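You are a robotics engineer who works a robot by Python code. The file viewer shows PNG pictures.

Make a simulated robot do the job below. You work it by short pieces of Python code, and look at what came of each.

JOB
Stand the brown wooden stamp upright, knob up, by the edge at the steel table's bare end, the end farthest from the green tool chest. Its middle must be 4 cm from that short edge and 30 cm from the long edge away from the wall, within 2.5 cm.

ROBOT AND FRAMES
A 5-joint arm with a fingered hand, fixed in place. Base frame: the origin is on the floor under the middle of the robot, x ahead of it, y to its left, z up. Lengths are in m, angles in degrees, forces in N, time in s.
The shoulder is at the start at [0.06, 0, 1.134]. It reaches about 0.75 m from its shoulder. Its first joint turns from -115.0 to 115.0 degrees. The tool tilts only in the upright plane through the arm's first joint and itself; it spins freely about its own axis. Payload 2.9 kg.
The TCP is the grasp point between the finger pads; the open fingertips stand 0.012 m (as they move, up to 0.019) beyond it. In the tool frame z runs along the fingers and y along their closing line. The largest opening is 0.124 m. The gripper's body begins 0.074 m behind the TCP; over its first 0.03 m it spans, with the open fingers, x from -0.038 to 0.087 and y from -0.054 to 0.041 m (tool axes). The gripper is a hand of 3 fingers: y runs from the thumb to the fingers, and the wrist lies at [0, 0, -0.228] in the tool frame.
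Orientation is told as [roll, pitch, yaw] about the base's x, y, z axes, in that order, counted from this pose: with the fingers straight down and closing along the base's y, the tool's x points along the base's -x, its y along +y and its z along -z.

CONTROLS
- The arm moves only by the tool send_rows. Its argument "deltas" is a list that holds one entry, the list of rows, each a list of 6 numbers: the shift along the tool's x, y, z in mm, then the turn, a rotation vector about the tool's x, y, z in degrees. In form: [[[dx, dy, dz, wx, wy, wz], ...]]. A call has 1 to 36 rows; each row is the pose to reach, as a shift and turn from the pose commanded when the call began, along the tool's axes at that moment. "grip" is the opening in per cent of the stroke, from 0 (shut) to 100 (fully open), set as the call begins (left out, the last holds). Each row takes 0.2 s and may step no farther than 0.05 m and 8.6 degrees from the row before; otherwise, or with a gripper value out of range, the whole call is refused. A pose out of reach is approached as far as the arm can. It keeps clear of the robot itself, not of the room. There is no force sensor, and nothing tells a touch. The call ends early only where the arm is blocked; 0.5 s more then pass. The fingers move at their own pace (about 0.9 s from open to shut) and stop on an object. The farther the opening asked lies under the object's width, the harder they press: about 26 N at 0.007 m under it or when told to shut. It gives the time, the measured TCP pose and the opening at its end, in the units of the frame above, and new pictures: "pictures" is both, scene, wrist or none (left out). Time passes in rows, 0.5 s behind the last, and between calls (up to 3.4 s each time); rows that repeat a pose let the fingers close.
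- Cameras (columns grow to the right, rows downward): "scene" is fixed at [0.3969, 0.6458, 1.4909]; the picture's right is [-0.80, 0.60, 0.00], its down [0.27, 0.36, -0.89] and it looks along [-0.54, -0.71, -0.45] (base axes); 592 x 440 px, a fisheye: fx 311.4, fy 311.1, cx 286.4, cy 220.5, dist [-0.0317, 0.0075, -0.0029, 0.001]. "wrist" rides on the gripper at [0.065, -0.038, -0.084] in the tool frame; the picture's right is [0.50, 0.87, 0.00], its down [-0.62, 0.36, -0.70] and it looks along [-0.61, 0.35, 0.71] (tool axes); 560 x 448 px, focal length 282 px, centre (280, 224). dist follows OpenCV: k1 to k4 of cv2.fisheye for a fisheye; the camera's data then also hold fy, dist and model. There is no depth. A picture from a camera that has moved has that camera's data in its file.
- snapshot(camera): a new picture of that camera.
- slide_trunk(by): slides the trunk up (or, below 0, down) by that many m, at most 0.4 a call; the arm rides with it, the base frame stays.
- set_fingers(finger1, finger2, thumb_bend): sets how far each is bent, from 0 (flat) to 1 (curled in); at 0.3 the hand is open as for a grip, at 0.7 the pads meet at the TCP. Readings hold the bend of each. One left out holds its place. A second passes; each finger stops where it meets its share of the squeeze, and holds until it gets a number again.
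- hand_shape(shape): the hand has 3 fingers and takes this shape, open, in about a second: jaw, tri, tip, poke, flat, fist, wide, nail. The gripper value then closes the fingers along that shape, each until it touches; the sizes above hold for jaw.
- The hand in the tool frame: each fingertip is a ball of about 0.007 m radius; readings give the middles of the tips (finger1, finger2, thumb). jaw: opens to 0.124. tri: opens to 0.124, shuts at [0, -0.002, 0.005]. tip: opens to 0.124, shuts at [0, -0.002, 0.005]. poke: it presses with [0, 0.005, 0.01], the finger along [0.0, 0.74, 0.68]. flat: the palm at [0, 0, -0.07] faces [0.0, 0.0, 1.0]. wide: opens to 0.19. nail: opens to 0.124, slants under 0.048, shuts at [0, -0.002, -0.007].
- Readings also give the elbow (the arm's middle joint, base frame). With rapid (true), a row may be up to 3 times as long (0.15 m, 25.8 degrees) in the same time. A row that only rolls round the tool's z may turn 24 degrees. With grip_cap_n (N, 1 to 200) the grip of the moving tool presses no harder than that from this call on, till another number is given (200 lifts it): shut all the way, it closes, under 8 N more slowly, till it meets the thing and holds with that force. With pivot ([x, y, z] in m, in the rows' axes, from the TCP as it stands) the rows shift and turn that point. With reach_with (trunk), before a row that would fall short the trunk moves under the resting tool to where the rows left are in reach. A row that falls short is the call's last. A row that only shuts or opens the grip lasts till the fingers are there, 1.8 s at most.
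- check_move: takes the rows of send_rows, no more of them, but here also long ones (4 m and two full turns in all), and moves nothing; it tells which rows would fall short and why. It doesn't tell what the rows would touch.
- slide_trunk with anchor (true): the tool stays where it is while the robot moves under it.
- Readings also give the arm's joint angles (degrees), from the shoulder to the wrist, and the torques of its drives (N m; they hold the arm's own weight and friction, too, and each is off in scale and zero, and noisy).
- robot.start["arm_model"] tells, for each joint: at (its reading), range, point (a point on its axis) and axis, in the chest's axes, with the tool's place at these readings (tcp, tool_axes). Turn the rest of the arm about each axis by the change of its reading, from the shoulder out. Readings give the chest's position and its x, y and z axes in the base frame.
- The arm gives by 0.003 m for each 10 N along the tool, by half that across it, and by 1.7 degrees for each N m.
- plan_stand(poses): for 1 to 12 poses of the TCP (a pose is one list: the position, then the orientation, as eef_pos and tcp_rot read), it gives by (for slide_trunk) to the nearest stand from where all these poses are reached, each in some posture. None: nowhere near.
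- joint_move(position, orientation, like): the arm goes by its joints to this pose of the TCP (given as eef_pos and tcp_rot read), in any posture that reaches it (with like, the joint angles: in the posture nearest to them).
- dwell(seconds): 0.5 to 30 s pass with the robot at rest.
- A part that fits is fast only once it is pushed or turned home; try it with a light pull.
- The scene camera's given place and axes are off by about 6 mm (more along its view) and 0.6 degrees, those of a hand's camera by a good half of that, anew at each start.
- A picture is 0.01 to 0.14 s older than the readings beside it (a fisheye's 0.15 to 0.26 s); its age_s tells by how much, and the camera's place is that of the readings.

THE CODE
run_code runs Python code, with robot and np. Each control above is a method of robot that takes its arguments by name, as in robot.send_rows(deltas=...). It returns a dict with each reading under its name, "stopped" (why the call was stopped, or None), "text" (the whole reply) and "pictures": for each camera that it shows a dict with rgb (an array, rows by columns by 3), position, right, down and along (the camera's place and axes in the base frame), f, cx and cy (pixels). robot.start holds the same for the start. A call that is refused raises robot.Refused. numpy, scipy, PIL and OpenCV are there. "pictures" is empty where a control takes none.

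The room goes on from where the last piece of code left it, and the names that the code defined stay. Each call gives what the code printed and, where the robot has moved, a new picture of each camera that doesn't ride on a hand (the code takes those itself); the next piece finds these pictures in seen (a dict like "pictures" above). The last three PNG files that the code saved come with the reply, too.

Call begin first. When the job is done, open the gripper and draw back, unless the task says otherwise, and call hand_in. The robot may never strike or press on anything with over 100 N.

Request:
begin()

```text
The code runs in /workdir/runs/start0.
time_s: 0.0
eef_pos: [0.3703, 0.104, 1.0082]
tcp_rot: [-0.1, -0.1, 0.0]
opening: 0.1239
shape: jaw
bend: [0.3, 0.3, 0.3]
fingertips: [[0.0586, 0.0343, 0.0058], [-0.0591, 0.034, 0.0048], [-0.0001, -0.0689, 0.0046]]
joint angles: [-18.2, 25.0, 0.0, 114.3, 0.0, 40.6, -71.8]
joint torques: [1.24, -8.46, -0.02, -1.29, 0.06, -0.11, 0.03]
elbow: [0.2065, 0.0511, 1.3858]
trunk travel left (down, up): [-0.675, 0.315]
chest position: [0.0007, 0.0021, 1.1328]
chest axes: [[1.0, 0.0004, -0.0004], [-0.0004, 1.0, -0.0015], [0.0004, 0.0015, 1.0]]
at 0 s; pictures: scene
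```

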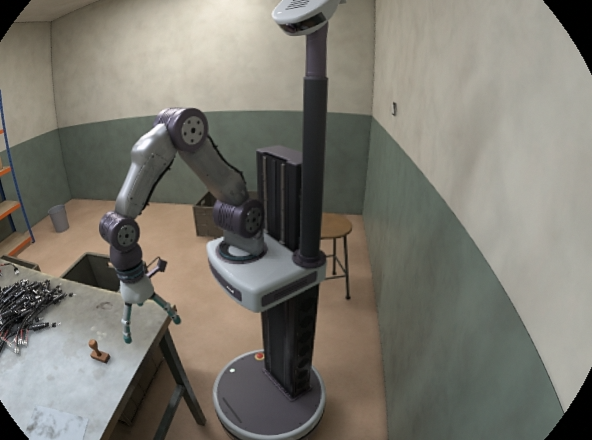

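```python
import numpy as np, json
from PIL import Image
s=robot.start
for k,v in s.items():
    if k!='pictures': print(k, v)
for c,p in s['pictures'].items():
    print(c,{k:v for k,v in p.items() if k!='rgb'})
r=robot.snapshot(camera='wrist')
print(r['text'])
p=r['pictures']['wrist']
print({k:v for k,v in p.items() if k!='rgb'})
Image.fromarray(p['rgb']).resize((1120,896),Image.LANCZOS).save('w0.png')
Image.fromarray(s['pictures']['scene']['rgb']).resize((1480,1100),Image.LANCZOS).save('s0.png')
```

```text
stopped None
text time_s: 0.0
eef_pos: [0.3703, 0.104, 1.0082]
tcp_rot: [-0.1, -0.1, 0.0]
opening: 0.1239
shape: jaw
bend: [0.3, 0.3, 0.3]
fingertips: [[0.0586, 0.0343, 0.0058], [-0.0591, 0.034, 0.0048], [-0.0001, -0.0689, 0.0046]]
joint angles: [-18.2, 25.0, 0.0, 114.3, 0.0, 40.6, -71.8]
joint torques: [1.24, -8.46, -0.02, -1.29, 0.06, -0.11, 0.03]
elbow: [0.2065, 0.0511, 1.3858]
trunk travel left (down, up): [-0.675, 0.315]
chest position: [0.0007, 0.0021, 1.1328]
chest axes: [[1.0, 0.0004, -0.0004], [-0.0004, 1.0, -0.0015], [0.0004, 0.0015, 1.0]]
time_s 0.0
eef_pos [0.3703, 0.104, 1.0082]
tcp_rot [-0.1, -0.1, 0.0]
opening 0.1239
shape jaw
bend [0.3, 0.3, 0.3]
fingertips [[0.0586, 0.0343, 0.0058], [-0.0591, 0.034, 0.0048], [-0.0001, -0.0689, 0.0046]]
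joint angles [-18.2, 25.0, 0.0, 114.3, 0.0, 40.6, -71.8]
joint torques [1.24, -8.46, -0.02, -1.29, 0.06, -0.11, 0.03]
elbow [0.2065, 0.0511, 1.3858]
trunk travel left (down, up) [-0.675, 0.315]
chest position [0.0007, 0.0021, 1.1328]
chest axes [[1.0, 0.0004, -0.0004], [-0.0004, 1.0, -0.0015], [0.0004, 0.0015, 1.0]]
arm_model {'at': [-18.23, 25.03, 0.0, 114.34, 0.0, 40.62, -71.79], 'range': [[-112.0, 112.0], [-18.0, 155.0], [0.0, 0.0], [2.0, 147.0], [0.0, 0.0], [-115.0, 115.0], [-172.0, 172.0]], 'point': [[0.0596, -0.0016, -0.0999], [0.0595, -0.0017, 0.0001], [0.0949, 0.0098, 0.08], [0.2059, 0.0461, 0.2525], [0.2744, 0.0687, 0.2191], [0.3696, 0.1002, 0.1025], [0.3696, 0.1003, 0.0325]], 'axis': [[0.0004, 0.0015, -1.0], [-0.3128, 0.9498, 0.0013], [0.0, 0.0, 0.0], [-0.3128, 0.9498, 0.0013], [0.0, 0.0, 0.0], [-0.3128, 0.9498, 0.0013], [0.0005, 0.0016, -1.0]], 'slides': [False, False, False, False, False, False, False], 'tcp': [0.3697, 0.1006, -0.1257], 'tool_axes': [[-1.0, -0.0003, -0.0005], [-0.0003, 1.0, 0.0016], [0.0005, 0.0016, -1.0]]}
scene {'position': array([0.3969, 0.6458, 1.4909]), 'right': array([-0.7978,  0.603 ,  0.    ]), 'down': array([ 0.2702,  0.3574, -0.894 ]), 'along': array([-0.5391, -0.7132, -0.4481]), 'f': 311.4, 'cx': 286.4, 'cy': 220.5, 'fy': 311.1, 'dist': array([-0.0317,  0.0075, -0.0029,  0.001 ]), 'model': 'fisheye', 'age_s': 0.225}
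wrist {'position': array([0.3036, 0.0661, 1.0908]), 'right': array([-0.5016,  0.8651, -0.0013]), 'down': array([0.6166, 0.3586, 0.7008]), 'along': array([ 0.6067,  0.3508, -0.7133]), 'f': 282.2, 'cx': 280.0, 'cy': 224.0, 'age_s': 0.033}
taken
{'position': array([0.3036, 0.0661, 1.0908]), 'right': array([-0.5016,  0.8651, -0.0013]), 'down': array([0.6166, 0.3586, 0.7008]), 'along': array([ 0.6067,  0.3508, -0.7133]), 'f': 282.2, 'cx': 280.0, 'cy': 224.0, 'age_s': 0.033}
at 0 s; pictures: w0.png, s0.png
```

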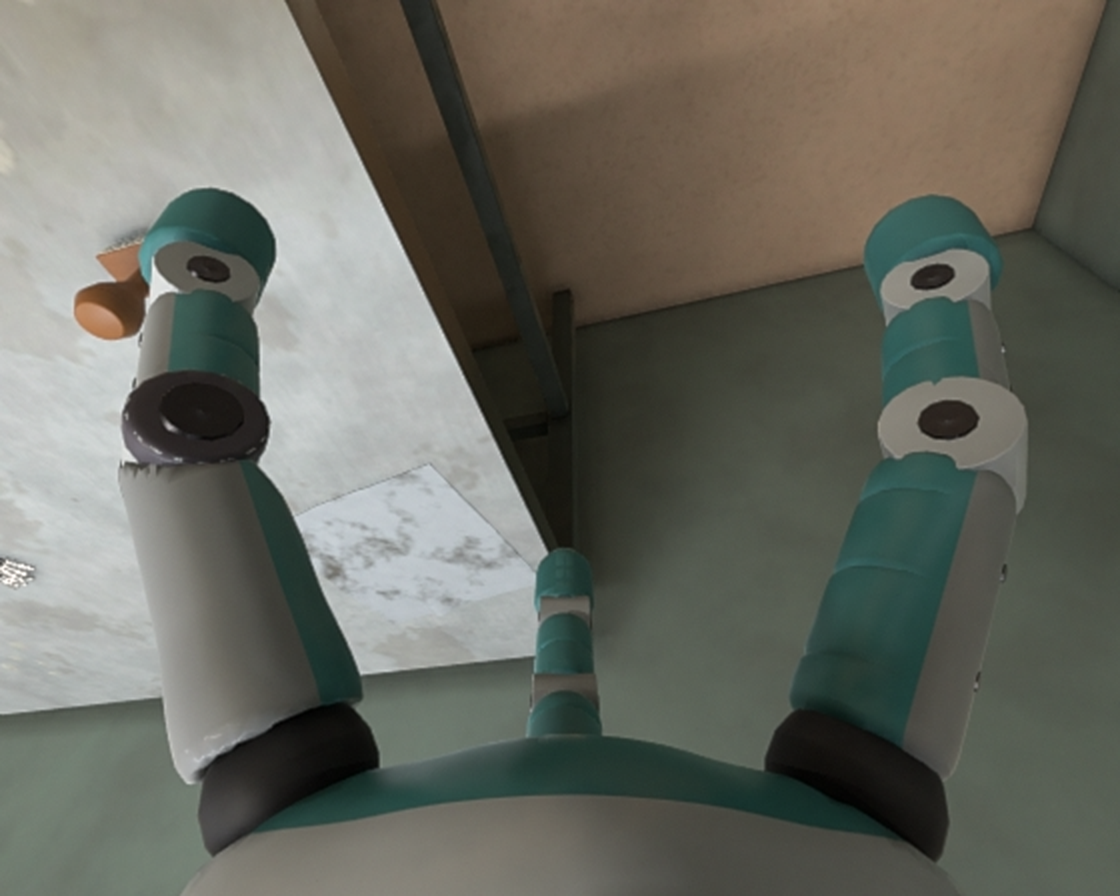

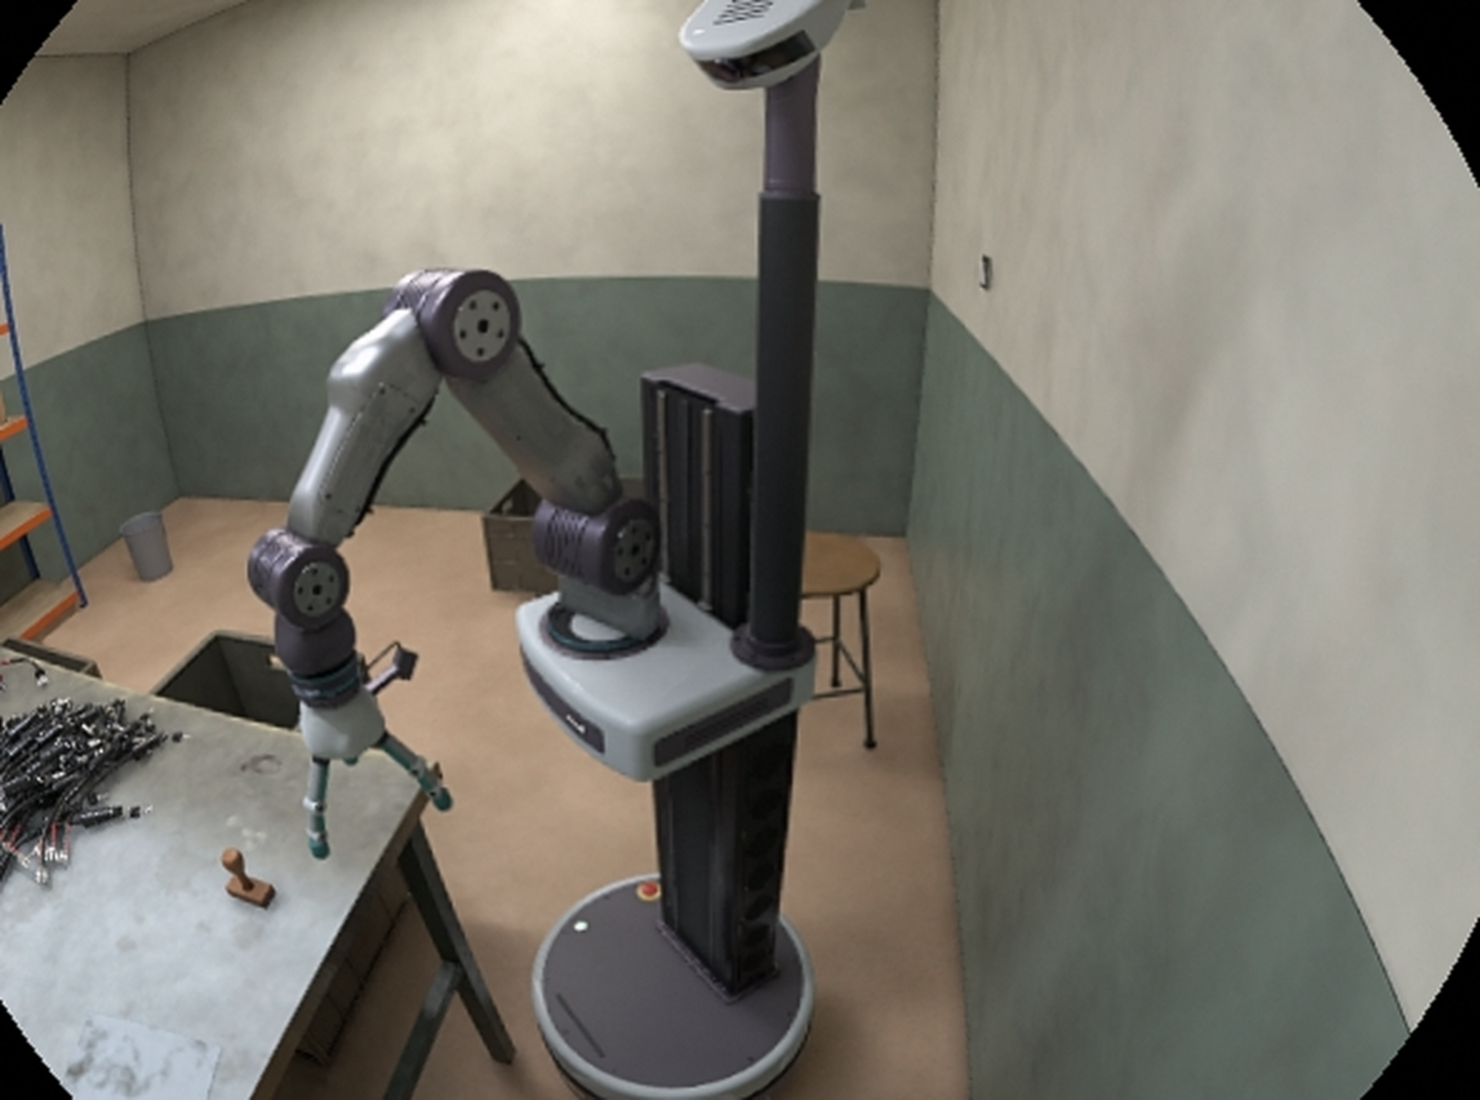

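```python
import cv2
from scipy.spatial.transform import Rotation as Rot
def ray(p,u,v):
    if p.get('model')=='fisheye':
        K=np.array([[p['f'],0,p['cx']],[0,p['fy'],p['cy']],[0,0,1.]])
        xd=(u-p['cx'])/p['f']; yd=(v-p['cy'])/p['fy']; td=np.hypot(xd,yd); k=p['dist']; t=td
        for _ in range(30):
            t=td/(1+k[0]*t**2+k[1]*t**4+k[2]*t**6+k[3]*t**8)
        d=np.array([np.sin(t)*xd/td,np.sin(t)*yd/td,np.cos(t)])
    else:
        d=np.array([(u-p['cx'])/p['f'],(v-p['cy'])/p['f'],1.])
    w=d[0]*np.array(p['right'])+d[1]*np.array(p['down'])+d[2]*np.array(p['along'])
    return np.array(p['position']),w/np.linalg.norm(w)
def proj(p,X):
    d=np.array(X)-p['position']; x,y,z=d@p['right'],d@p['down'],d@p['along']
    if p.get('model')=='fisheye':
        r=np.hypot(x,y); t=np.arctan2(r,z); k=p['dist']; td=t*(1+k[0]*t**2+k[1]*t**4+k[2]*t**6+k[3]*t**8)
        return np.array([p['cx']+p['f']*td*x/r,p['cy']+p['fy']*td*y/r])
    return np.array([p['cx']+p['f']*x/z,p['cy']+p['f']*y/z])
def onz(p,u,v,z):
    o,d=ray(p,u,v); return o+d*(z-o[2])/d[2]
def tri(rays):
    A=np.zeros((3,3));b=np.zeros(3)
    for o,d in rays:
        M=np.eye(3)-np.outer(d,d);A+=M;b+=M@o
    X=np.linalg.solve(A,b)
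    return X,[np.linalg.norm(np.cross(X-o,d)) for o,d in rays]
S0=s['pictures']['scene']; W0=p
X,e=tri([ray(S0,233/2.5,860/2.5),ray(W0,107/2,311/2)]);print('knob',X,e)
X,e=tri([ray(S0,220/2.5,1048/2.5),ray(W0,430/2,464/2)]);print('sheet corner',X,e)
for z in (0.8,0.85,0.9):
    print(z,[onz(S0,u/2.5,v/2.5,z).round(3) for u,v in [(428,790),(250,1098),(0,648),(250,895)]])
    print(z,[onz(W0,u/2,v/2,z).round(3) for u,v in [(287,0),(545,548),(530,657),(0,714)]])
```

```text
knob [ 0.54777598 -0.059138    0.85177692] [np.float64(0.009798512887590398), np.float64(0.009798512887590267)]
sheet corner [0.6422582  0.13492728 0.78347032] [np.float64(0.00835338044657599), np.float64(0.00835338044657581)]
0.8 [array([ 0.281, -0.127,  0.8  ]), array([0.627, 0.21 , 0.8  ]), array([ 1.092, -1.018,  0.8  ]), array([ 0.555, -0.061,  0.8  ])]
0.8 [array([ 0.386, -0.015,  0.8  ]), array([0.664, 0.259, 0.8  ]), array([0.856, 0.347, 0.8  ]), array([ 1.366, -0.192,  0.8  ])]
0.85 [array([ 0.289, -0.071,  0.85 ]), array([0.61 , 0.241, 0.85 ]), array([ 1.041, -0.898,  0.85 ]), array([ 0.544, -0.01 ,  0.85 ])]
0.85 [array([ 0.372, -0.001,  0.85 ]), array([0.602, 0.226, 0.85 ]), array([0.761, 0.298, 0.85 ]), array([ 1.184, -0.147,  0.85 ])]
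0.9 [array([ 0.298, -0.015,  0.9  ]), array([0.593, 0.273, 0.9  ]), array([ 0.991, -0.777,  0.9  ]), array([0.532, 0.042, 0.9  ])]
0.9 [array([0.358, 0.013, 0.9  ]), array([0.54 , 0.193, 0.9  ]), array([0.666, 0.25 , 0.9  ]), array([ 1.001, -0.103,  0.9  ])]
at 0 s; pictures: none, as the robot has not moved
```

```python
R0=np.diag([-1.,1,-1])
def Rof(rpy): return Rot.from_euler('xyz',rpy,degrees=True).as_matrix()@R0
cur={'pos':np.array(s['eef_pos']),'R':Rof(s['tcp_rot']),'last':s}
def mkrows(pos,R,step=0.03,astep=6,hold=1):
    p0,Rc=cur['pos'],cur['R']
    d=Rc.T@(np.array(pos)-p0); rv=Rot.from_matrix(Rc.T@R).as_rotvec(degrees=True)
    n=int(max(1,np.ceil(np.linalg.norm(d)/step),np.ceil(np.linalg.norm(rv)/astep)))
    rows=[list(map(float,np.r_[d*1000*(i+1)/n,rv*(i+1)/n])) for i in range(n)]
    return rows+[rows[-1]]*hold
def go(pos,rpy,step=0.03,astep=6,hold=1,**kw):
    R=Rof(rpy) if np.ndim(rpy)==1 else rpy
    rows=mkrows(pos,R,step,astep,hold)
    r=robot.send_rows(deltas=[rows],**kw)
    cur['last']=r
    err=np.linalg.norm(np.array(r['eef_pos'])-pos)
    if r['stopped'] or err>0.004:
        print('!!',r['text']); cur['pos']=np.array(r['eef_pos']);cur['R']=Rof(r['tcp_rot'])
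    else:
        cur['pos']=np.array(pos,float);cur['R']=R
    print(r['time_s'],r['eef_pos'],r['tcp_rot'],r['opening'],r['joint angles'])
    return r
def sync(r):
    cur['pos']=np.array(r['eef_pos']);cur['R']=Rof(r['tcp_rot']);cur['last']=r
W={}
def snap(name,flip=False):
    p=robot.snapshot(camera='wrist')['pictures']['wrist']; W[name]=p
    im=Image.fromarray(p['rgb']).resize((1120,896),Image.LANCZOS)
    if flip: im=im.rotate(180)
    im.save(name+'.png'); return p
r=robot.slide_trunk(by=0.2); print(r['text']); sync(r)
snap('a1')
go([0.37,0.104,1.21],[0,0,-70])
snap('a2')
```

```text
time_s: 3.0
eef_pos: [0.3704, 0.1042, 1.2073]
tcp_rot: [-0.1, 0.0, 0.0]
opening: 0.1239
shape: jaw
bend: [0.3, 0.3, 0.3]
fingertips: [[0.0586, 0.0343, 0.0058], [-0.0591, 0.034, 0.0048], [-0.0001, -0.0689, 0.0046]]
joint angles: [-18.3, 24.9, 0.0, 114.1, 0.0, 41.0, -71.7]
joint torques: [1.4, -8.84, -0.06, -1.4, 0.03, -0.03, 0.01]
elbow: [0.2084, 0.0482, 1.5825]
trunk travel left (down, up): [-0.875, 0.115]
chest position: [0.0009, 0.0028, 1.3318]
chest axes: [[1.0, 0.0, -0.0004], [0.0, 1.0, -0.0016], [0.0004, 0.0016, 1.0]]
6.4 [0.3697, 0.1014, 1.2108] [-0.2, 0.0, -69.8] 0.1239 [-18.1, 24.3, 0.0, 114.2, 0.0, 41.7, -2.1]
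at 6 s; pictures: scene, a1.png, a2.png
```

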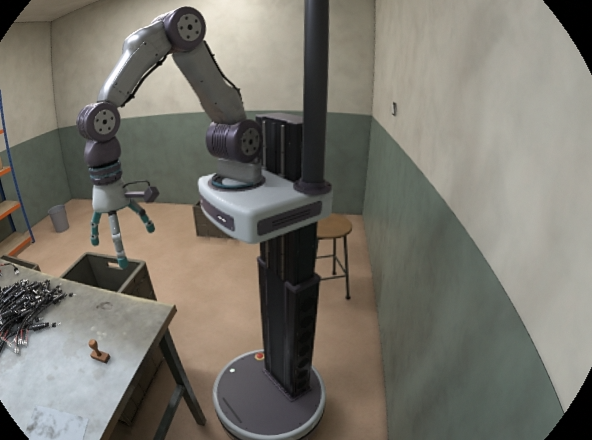

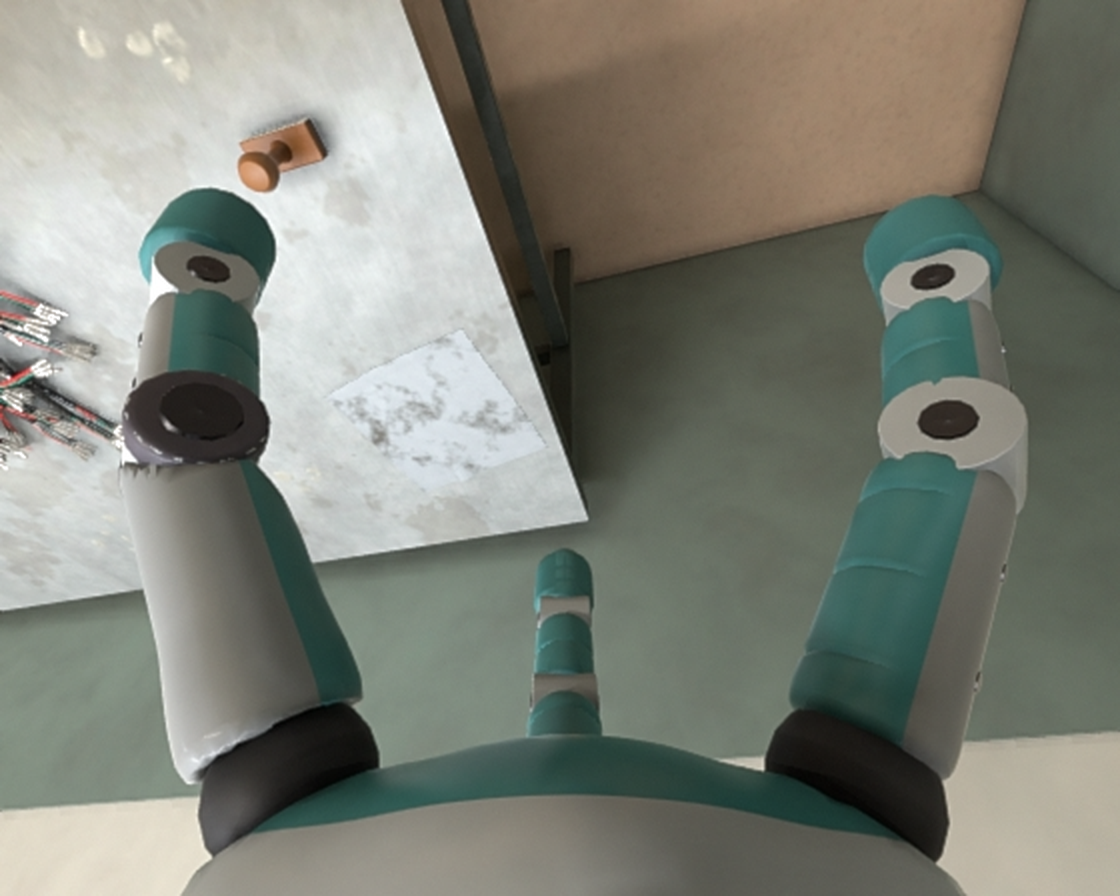

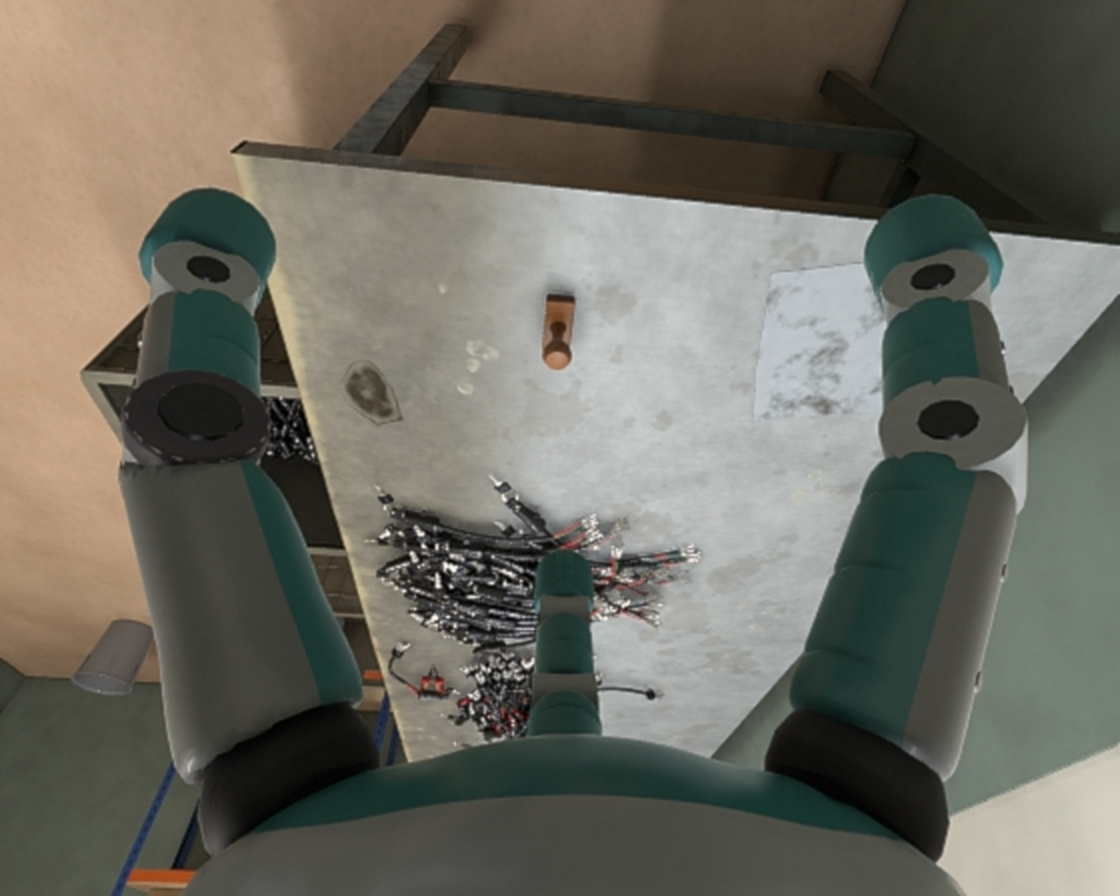

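```python
def tilted(pos,yaw,tilt):
    az=np.arctan2(pos[1]-0.001,pos[0]-0.06)
    ax=np.array([np.sin(az),-np.cos(az),0])  # positive tilt swings fingers outward
    return Rot.from_rotvec(ax*np.radians(tilt)).as_matrix()@Rof([0,0,yaw])
go([0.37,-0.15,1.24],[0,0,-65])
snap('a3')
P=[0.45,-0.19,1.27]
go(P,tilted(P,-52,30))
snap('a4',flip=True)
```

```text
9.0 [0.3692, -0.153, 1.24] [-0.2, 0.3, -65.2] 0.1239 [26.2, 24.2, 0.0, 105.2, 0.0, 50.9, -51.1]
10.9 [0.4509, -0.1909, 1.2705] [14.1, -26.7, -55.3] 0.1239 [26.2, 20.0, 0.0, 112.6, 0.0, 17.3, -64.2]
at 11 s; pictures: scene, a3.png, a4.png
```

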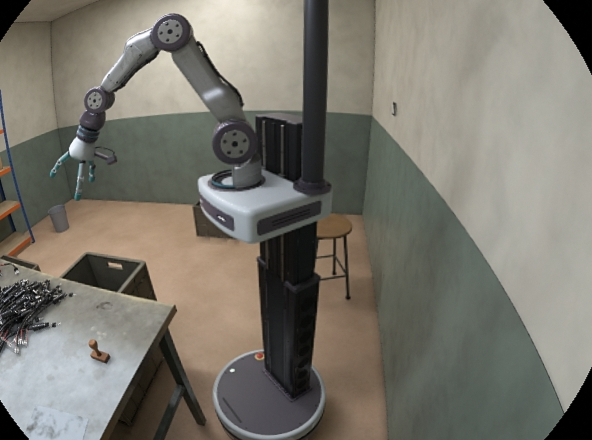

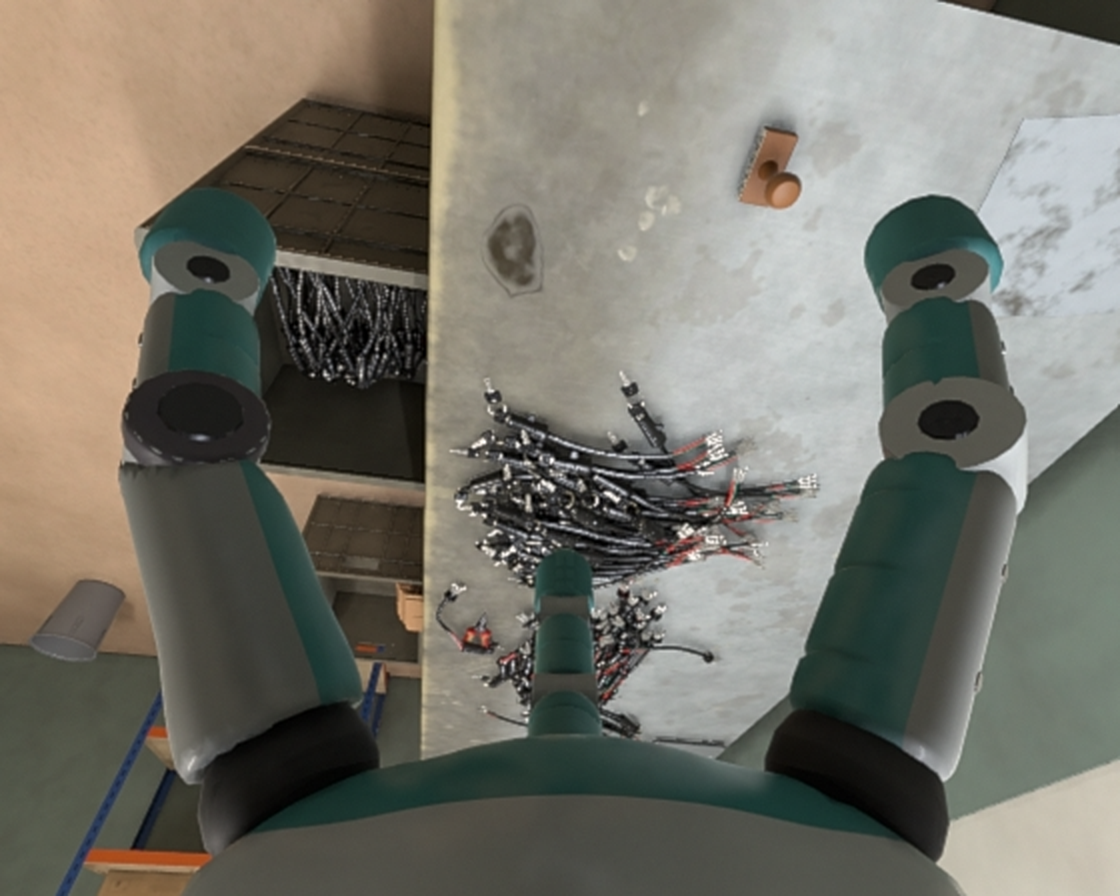

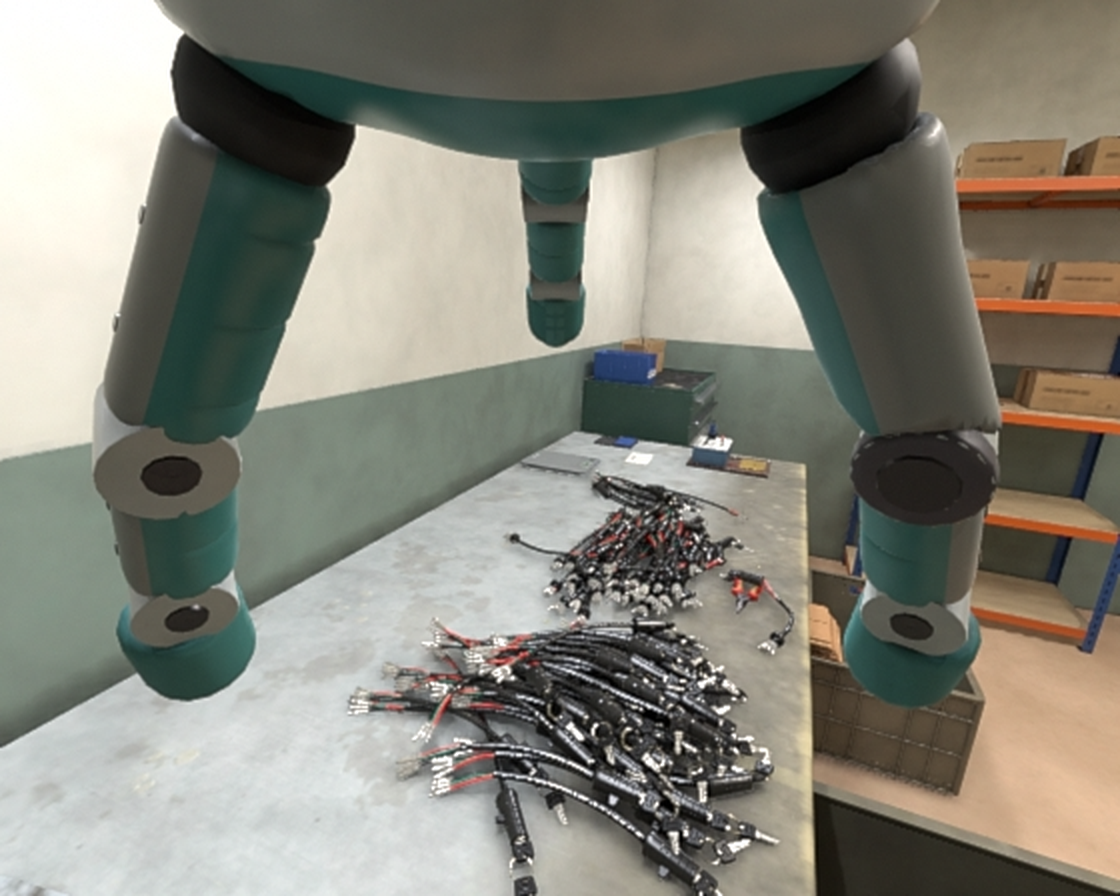

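```python
go([0.30,-0.08,1.12],[0,0,-70])
snap('b1')
r=robot.slide_trunk(by=-0.15); sync(r)
go([0.36,0.0,1.0],[0,0,-70])
snap('b2')
go([0.45,-0.17,1.05],[0,0,35])
snap('b3')
```

```text
13.1 [0.2995, -0.0805, 1.1212] [0.0, 0.1, -69.9] 0.1239 [18.8, 31.3, 0.0, 138.5, 0.0, 10.2, -38.9]
16.8 [0.3603, -0.0015, 0.9999] [-0.1, 0.1, -69.9] 0.1239 [0.2, 30.3, 0.0, 125.3, 0.0, 24.5, -20.3]
21.1 [0.4494, -0.1706, 1.0507] [-0.1, 0.0, 35.1] 0.1239 [23.7, 41.9, 0.0, 83.0, 0.0, 55.0, -148.7]
at 21 s; pictures: scene, b1.png, b2.png, b3.png
```

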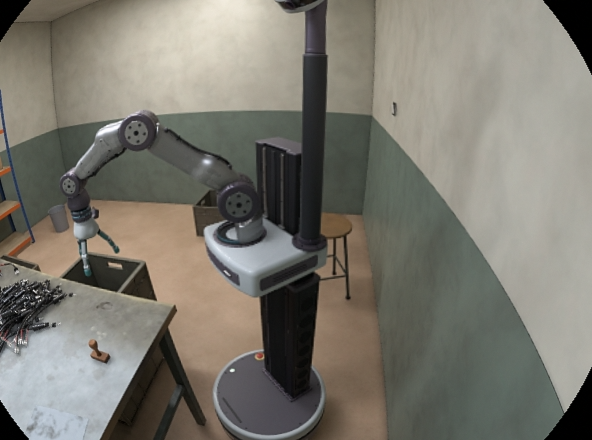

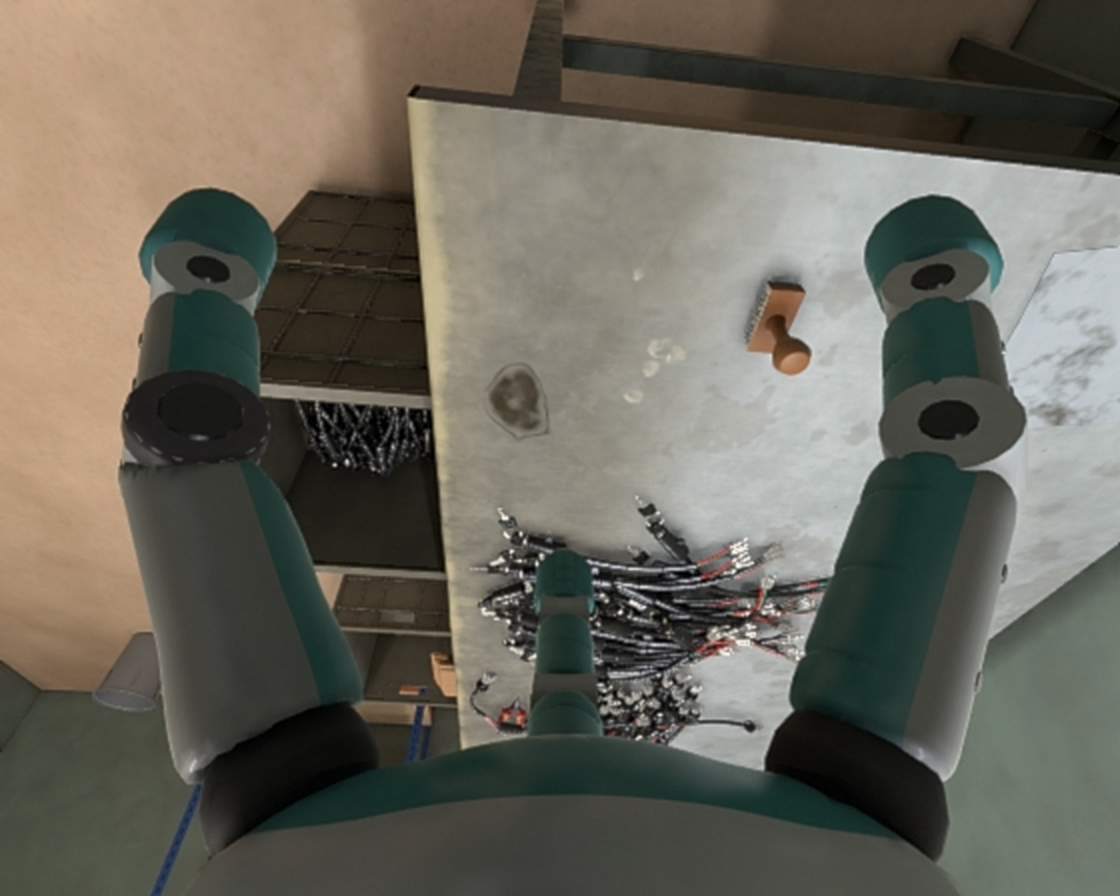

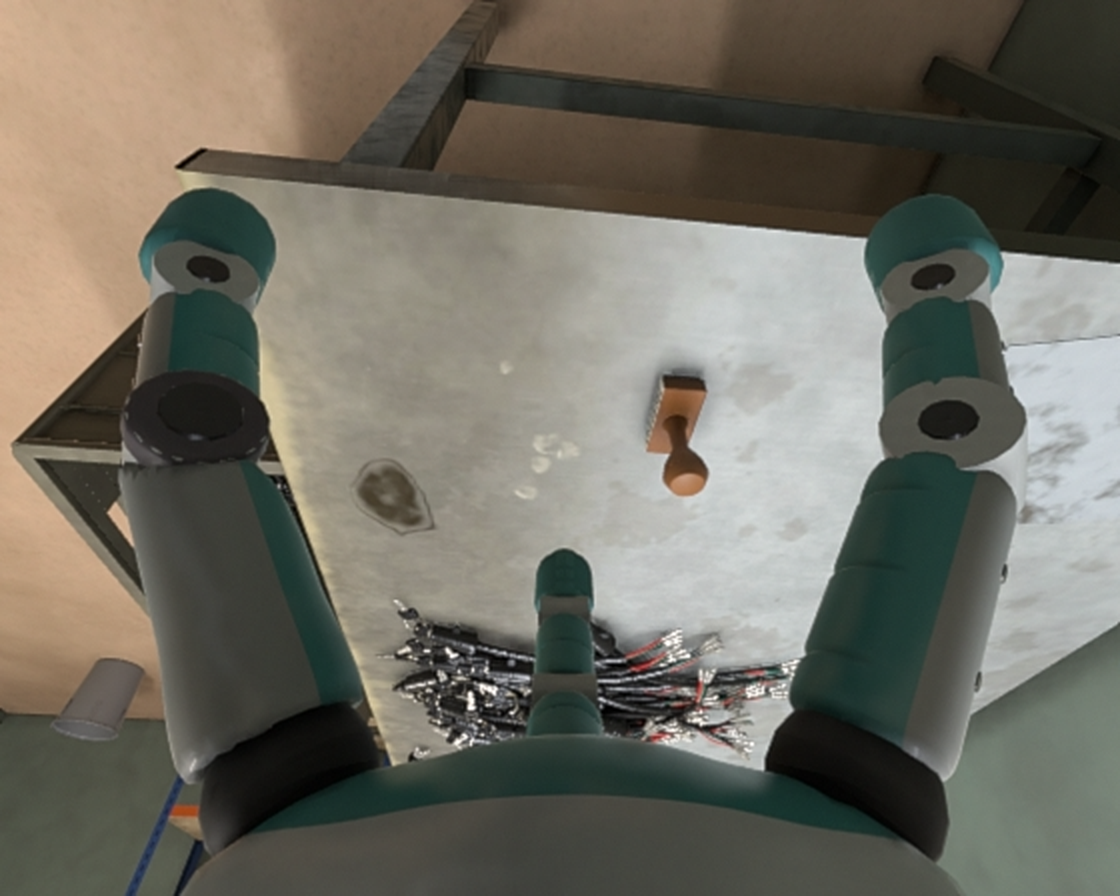

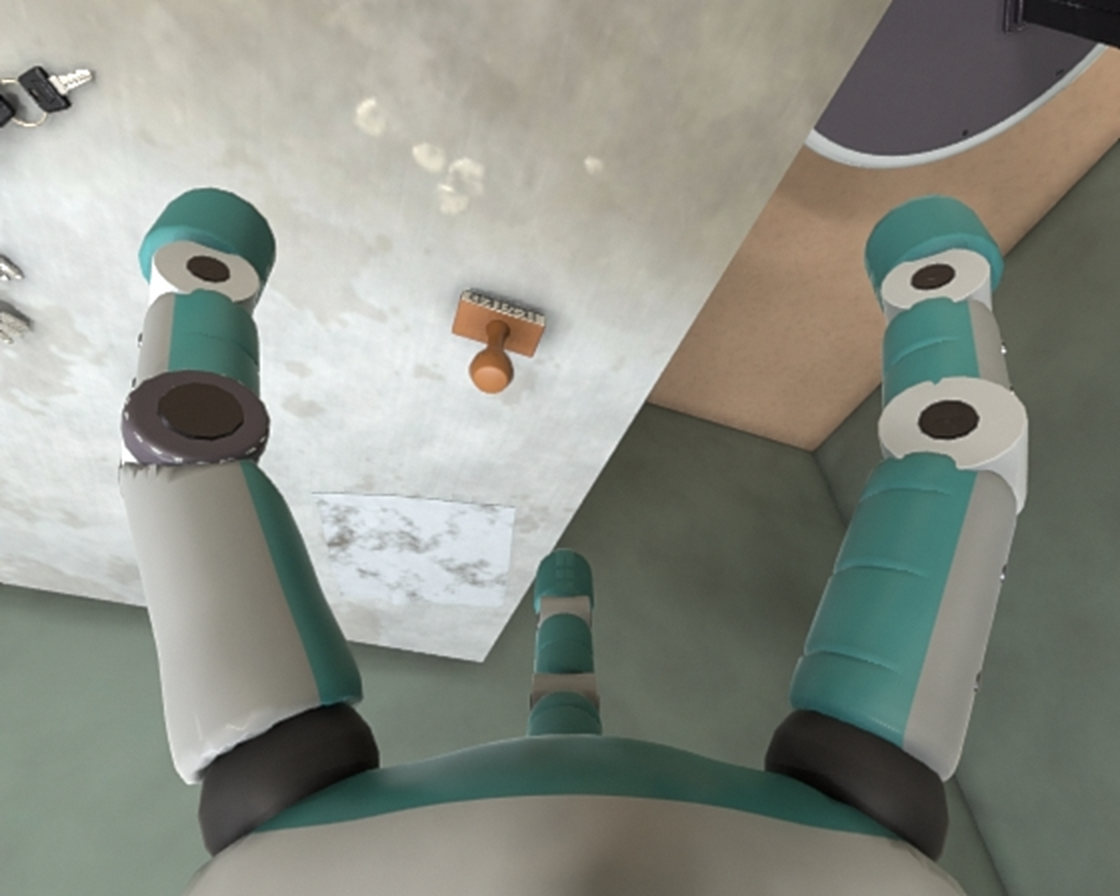

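```python
from scipy.optimize import least_squares
W['w0']=W0
obs={'A':{'a2':(232,153),'b1':(408,97),'b2':(176,168)},
'B':{'a1':(588,520),'b3':(483,661)},
'C':{'w0':(430,464),'a1':(463,329),'a2':(771,273),'a3':(1023,119),'b1':(1054,253),'b3':(516,506)},
'D':{'a1':(328,396),'a2':(754,417),'b3':(313,492)},
's1':{'a2':(442,289),'a3':(642,108),'b1':(638,274),'b2':(506,368),'b3':(593,164)},
's2':{'a1':(91,41),'a2':(463,389),'a3':(627,254),'b1':(633,396),'b2':(526,492),'b3':(370,117)},
'knob':{'w0':(107,311),'a1':(259,172),'a2':(557,355),'a3':(782,190),'b1':(791,356),'b2':(686,474),'b3':(491,371)}}
def corr(p,x):
    M=np.c_[p['right'],p['down'],p['along']]
    M2=M@Rot.from_rotvec(np.radians(x[3:6])).as_matrix()
    q=dict(p); q['position']=p['position']+M@(x[:3]/1000); q['right'],q['down'],q['along']=M2.T
    return q
def ba(obs):
    names=list(obs)
    X0=[tri([ray(W[k],u/2,v/2) for k,(u,v) in obs[n].items()])[0] for n in names]
    def res(x):
        out=list(x[:3]/3)+list(x[3:6]/0.4)
        for i,n in enumerate(names):
            for k,(u,v) in obs[n].items():
                out+=list((proj(corr(W[k],x),x[6+3*i:9+3*i])-np.array([u,v])/2)/0.7)
        return np.array(out)
    sol=least_squares(res,np.r_[np.zeros(6),np.ravel(X0)],x_scale=np.r_[np.ones(6),np.ones(3*len(names))*1e-3])
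    print('he',sol.x[:6].round(2),'rms',np.sqrt(np.mean(sol.fun[6:]**2))*0.7)
    P={n:sol.x[6+3*i:9+3*i] for i,n in enumerate(names)}
    for i,n in enumerate(names): print(n,P[n].round(4),X0[i].round(4))
    return sol.x[:6],P
he,PT=ba(obs)
zt=np.mean([PT[n][2] for n in ['A','B','C','D','s1','s2']]);print(zt)
def pz(k,u,v,z): return onz(corr(W[k],he),u/2,v/2,z)
short=[('w0',287,0),('w0',545,548),('a1',402,0),('a1',588,520),('a2',232,153),('a2',1120,243),('b1',408,97),('b1',1120,175),('b2',176,168),('b2',864,238),('b2',1120,263),('b3',892,0),('b3',646,400),('b3',483,661),('a3',938,0),('a3',1120,46)]
long_=[('a2',232,153),('a2',408,760),('a3',435,0),('a3',421,757),('b1',408,97),('b1',461,748),('b2',176,168),('b2',390,765)]
for L in (short,long_):
    Q=np.array([pz(*o,zt)[:2] for o in L]); c=Q.mean(0); u,sv,vt=np.linalg.svd(Q-c); print(c,vt[0],np.degrees(np.arctan2(*vt[0][::-1])),((Q-c)@vt[1]*1000).round(1))
for k in ['b2','b3']:
    u,v=obs['knob'][k]; u//=2; v//=2
    Image.fromarray(W[k]['rgb'][v-50:v+20,u-35:u+35]).resize((840,840),Image.BICUBIC).save('z'+k+'.png'); print(k,u-35,v-50)
```

```text
he [-0.98 -2.82 -2.82 -0.37 -0.12 -0.51] rms 0.4676499292728051
A [ 0.2474 -0.1778  0.7682] [ 0.25   -0.1752  0.7652]
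B [0.8544 0.43   0.7729] [0.8576 0.4344 0.7654]
C [0.6451 0.1375 0.7727] [0.6472 0.1399 0.7714]
D [0.8168 0.0374 0.7699] [0.8169 0.0391 0.7657]
s1 [ 0.4504 -0.1294  0.774 ] [ 0.4512 -0.1263  0.7757]
s2 [ 0.555  -0.2058  0.7742] [ 0.554  -0.2026  0.7746]
knob [ 0.5521 -0.0607  0.8386] [ 0.5525 -0.0587  0.8383]
0.7719736022290543
[0.52765878 0.10466599] [0.70744558 0.70676782] 44.97254143427042 [-1.3 -0.  -1.6  1.4  0.3 -2.7 -0.1  0.7  0.8  2.1  2.   0.1 -1.   0.2
 -0.6 -0.4]
[ 0.77247032 -0.70332415] [ 0.70613873 -0.70807351] -45.07838631229517 [-2.6 -2.6  0.2 -3.3  0.2  3.4 -1.3  6.1]
b2 308 187
b3 210 135
at 21 s; pictures: zb2.png, zb3.png
```

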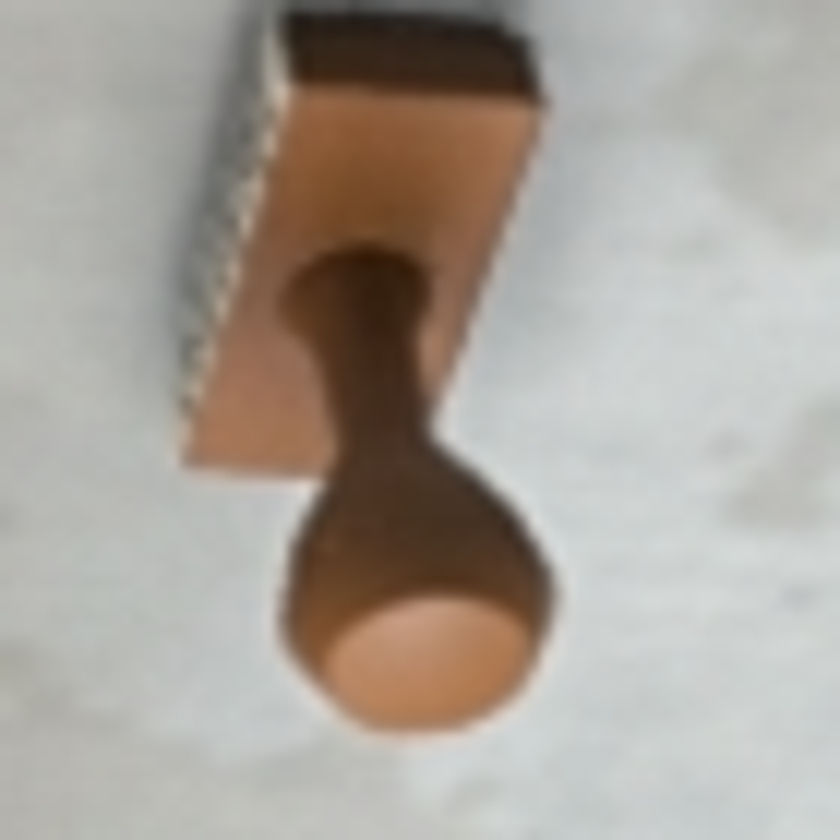

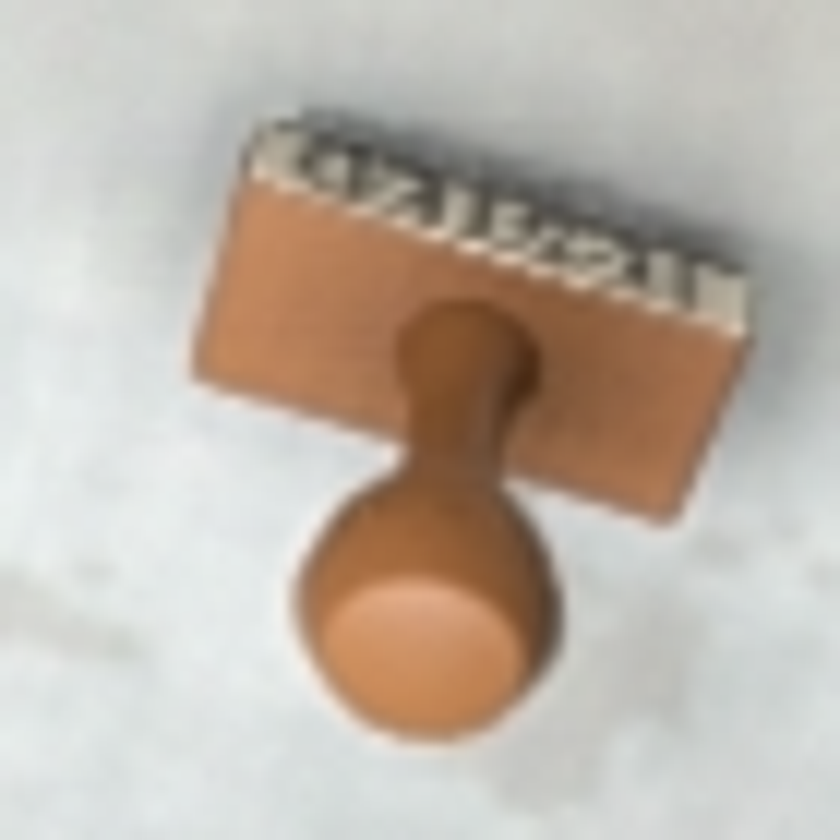

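```python
def zr(k,x0,y0,u,v,sc=12): return ray(corr(W[k],he),x0+u/sc,y0+v/sc)
cs=[]
for a,b in [((290,88),(750,338)),((548,103),(675,525)),((180,465),(245,178))]:
    X,e=tri([zr('b2',308,187,*a),zr('b3',210,135,*b)]);cs.append(X);print(X.round(4),np.round(e,4))
print('w',np.linalg.norm(cs[0]-cs[1]),'l',np.linalg.norm(cs[0]-cs[2]),'ang',np.degrees(np.arctan2(*(cs[2]-cs[0])[1::-1])),'mid',(cs[1]+cs[2])/2)
X,e=tri([zr('b2',308,187,428,662),zr('b3',210,135,425,655)]);print('top',X,e)
X,e=tri([zr('b2',308,187,420,605),zr('b3',210,135,428,610)]);print('knobmid',X,e)
for k,w in (('b2',280),('b3',265)):
    q=corr(W[k],he); print('dia',w/12/282*((X-q['position'])@q['along']))
e1=np.array([np.cos(np.radians(45)),np.sin(np.radians(45))]); e2=np.array([e1[1],-e1[0]])
cs_=np.array([0.52766,0.10467]); 
A=PT['A'][:2]; A=cs_+((A-cs_)@e1)*e1
T=A+0.30*e1+0.04*e2
print(A,T,'stamp now',(X[:2]-A)@e1,(X[:2]-A)@e2)
```

```text
[ 0.5206 -0.0503  0.7922] [0.0005 0.0005]
[ 0.5409 -0.0296  0.7914] [0.0005 0.0005]
[ 0.5633 -0.0926  0.7914] [0.0002 0.0002]
w 0.02894789274446137 l 0.060120864042420064 ang -44.77057873177621 mid [ 0.55206733 -0.06112267  0.79141341]
top [ 0.55185265 -0.0612014   0.84838999] [np.float64(0.0006069606702453962), np.float64(0.0006069606702454567)]
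knobmid [ 0.55246015 -0.06106614  0.84002244] [np.float64(0.0005645768860947852), np.float64(0.0005645768860946841)]
dia 0.029796583707442377
dia 0.028578377262946014
[ 0.24631798 -0.17667202] [0.48673429 0.00717575] stamp now 0.29822090242636157 0.13472950128286626
at 21 s; pictures: none, as the robot has not moved
```

```python
K=np.array([0.5522,-0.0611])
go([K[0],K[1],1.0],[0,0,-75])
r=go([K[0],K[1],0.89],[0,0,-75],step=0.02,grip=65)
print(r['text'])
p=snap('c1')
q=corr(p,he)
print(proj(q,[K[0],K[1],0.84])*2,proj(q,[K[0],K[1],0.7914])*2)
```

```text
26.1 [0.5523, -0.0617, 0.9997] [-0.2, 0.0, -75.1] 0.1239 [7.3, 62.5, 0.0, 51.6, 0.0, 66.0, -22.2]
27.8 [0.5515, -0.0614, 0.8883] [-0.2, 0.0, -75.1] 0.0786 [7.2, 75.5, 0.0, 50.7, 0.0, 53.9, -22.1]
time_s: 27.8
eef_pos: [0.5515, -0.0614, 0.8883]
tcp_rot: [-0.2, 0.0, -75.1]
opening: 0.0786
shape: jaw
bend: [0.45, 0.45, 0.45]
fingertips: [[0.04, 0.0227, 0.005], [-0.0393, 0.0228, 0.0048], [-0.0002, -0.0477, 0.0047]]
joint angles: [7.2, 75.5, 0.0, 50.7, 0.0, 53.9, -22.1]
joint torques: [0.91, -14.27, 0.03, -1.16, 0.05, -0.14, 0.04]
elbow: [0.3512, -0.0388, 1.2215]
joints allow a turn about the tool's z of: [190.0, -150.0]
trunk travel left (down, up): [-0.725, 0.265]
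chest position: [0.0013, 0.0005, 1.1832]
chest axes: [[1.0, 0.0, -0.0014], [0.0, 1.0, -0.0009], [0.0014, 0.0009, 1.0]]
[569.88838535 308.96692085] [569.39571321 230.13307598]
at 28 s; pictures: scene, c1.png
```

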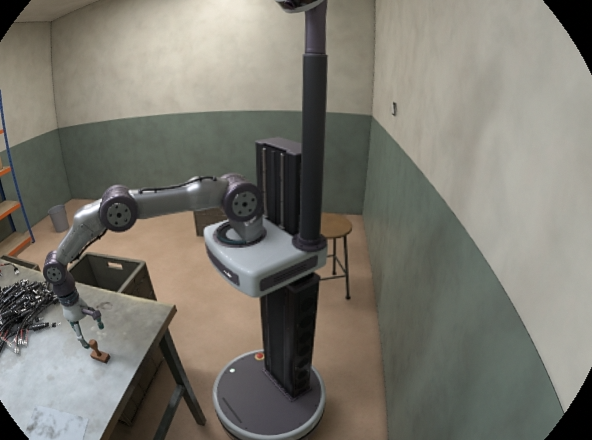

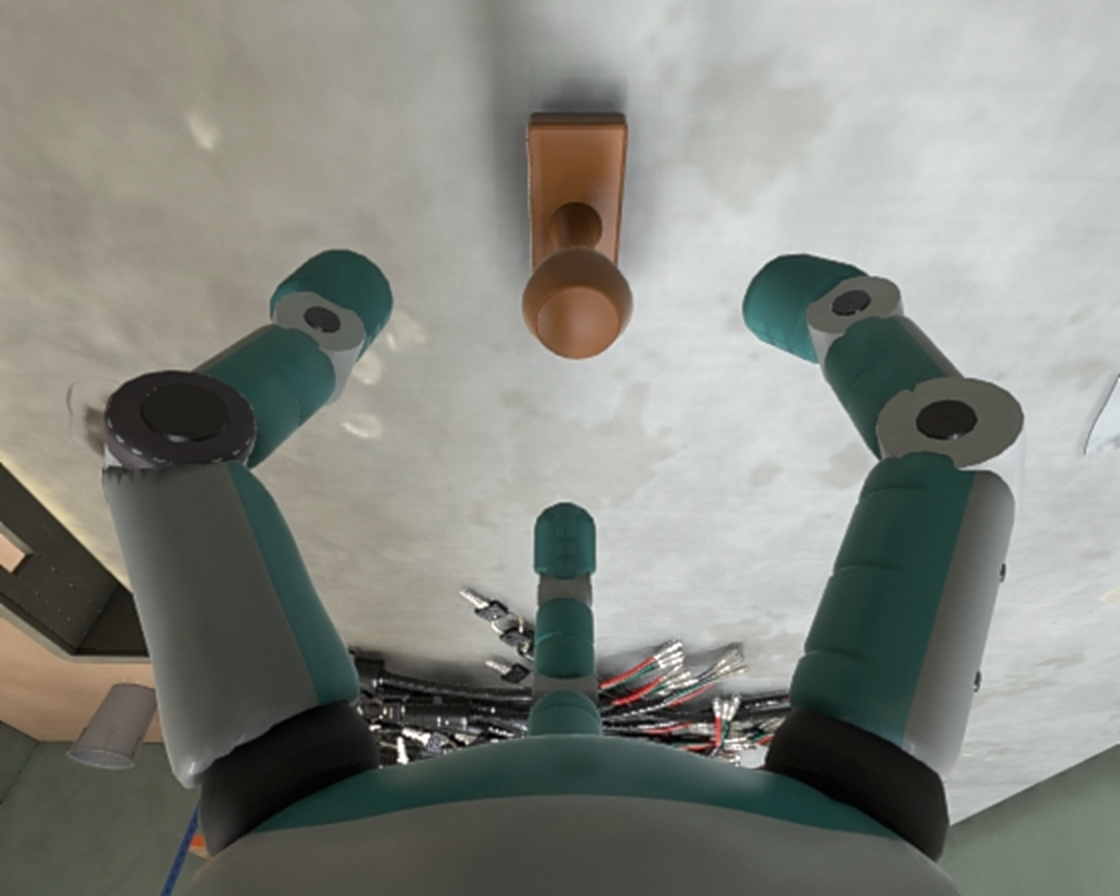

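```python
Kc=onz(q,578/2,303/2,0.84);print(Kc, onz(q,575/2,226/2,0.7925))
G=np.array([0.5525,-0.0595,0.842])
r=go(G,[0,0,-75],step=0.01,hold=2)
p=snap('c2'); q=corr(p,he)
print(proj(q,[*r['eef_pos'][:2],0.84])*2)
Rm=Rof(r['tcp_rot'])
for t in r['fingertips']: print(proj(q,np.array(r['eef_pos'])+Rm@t)*2)
```

```text
[ 0.55242584 -0.05832442  0.84      ] [ 0.55215625 -0.0585201   0.7925    ]
29.3 [0.5519, -0.0603, 0.8412] [-0.2, 0.0, -75.1] 0.0788 [7.1, 84.3, 0.0, 42.9, 0.0, 53.0, -22.0]
[568.21668518 429.56115697]
[790.23009008 322.30078993]
[566.07343833 545.33169604]
[339.42970334 317.91832494]
at 29 s; pictures: scene, c2.png
```

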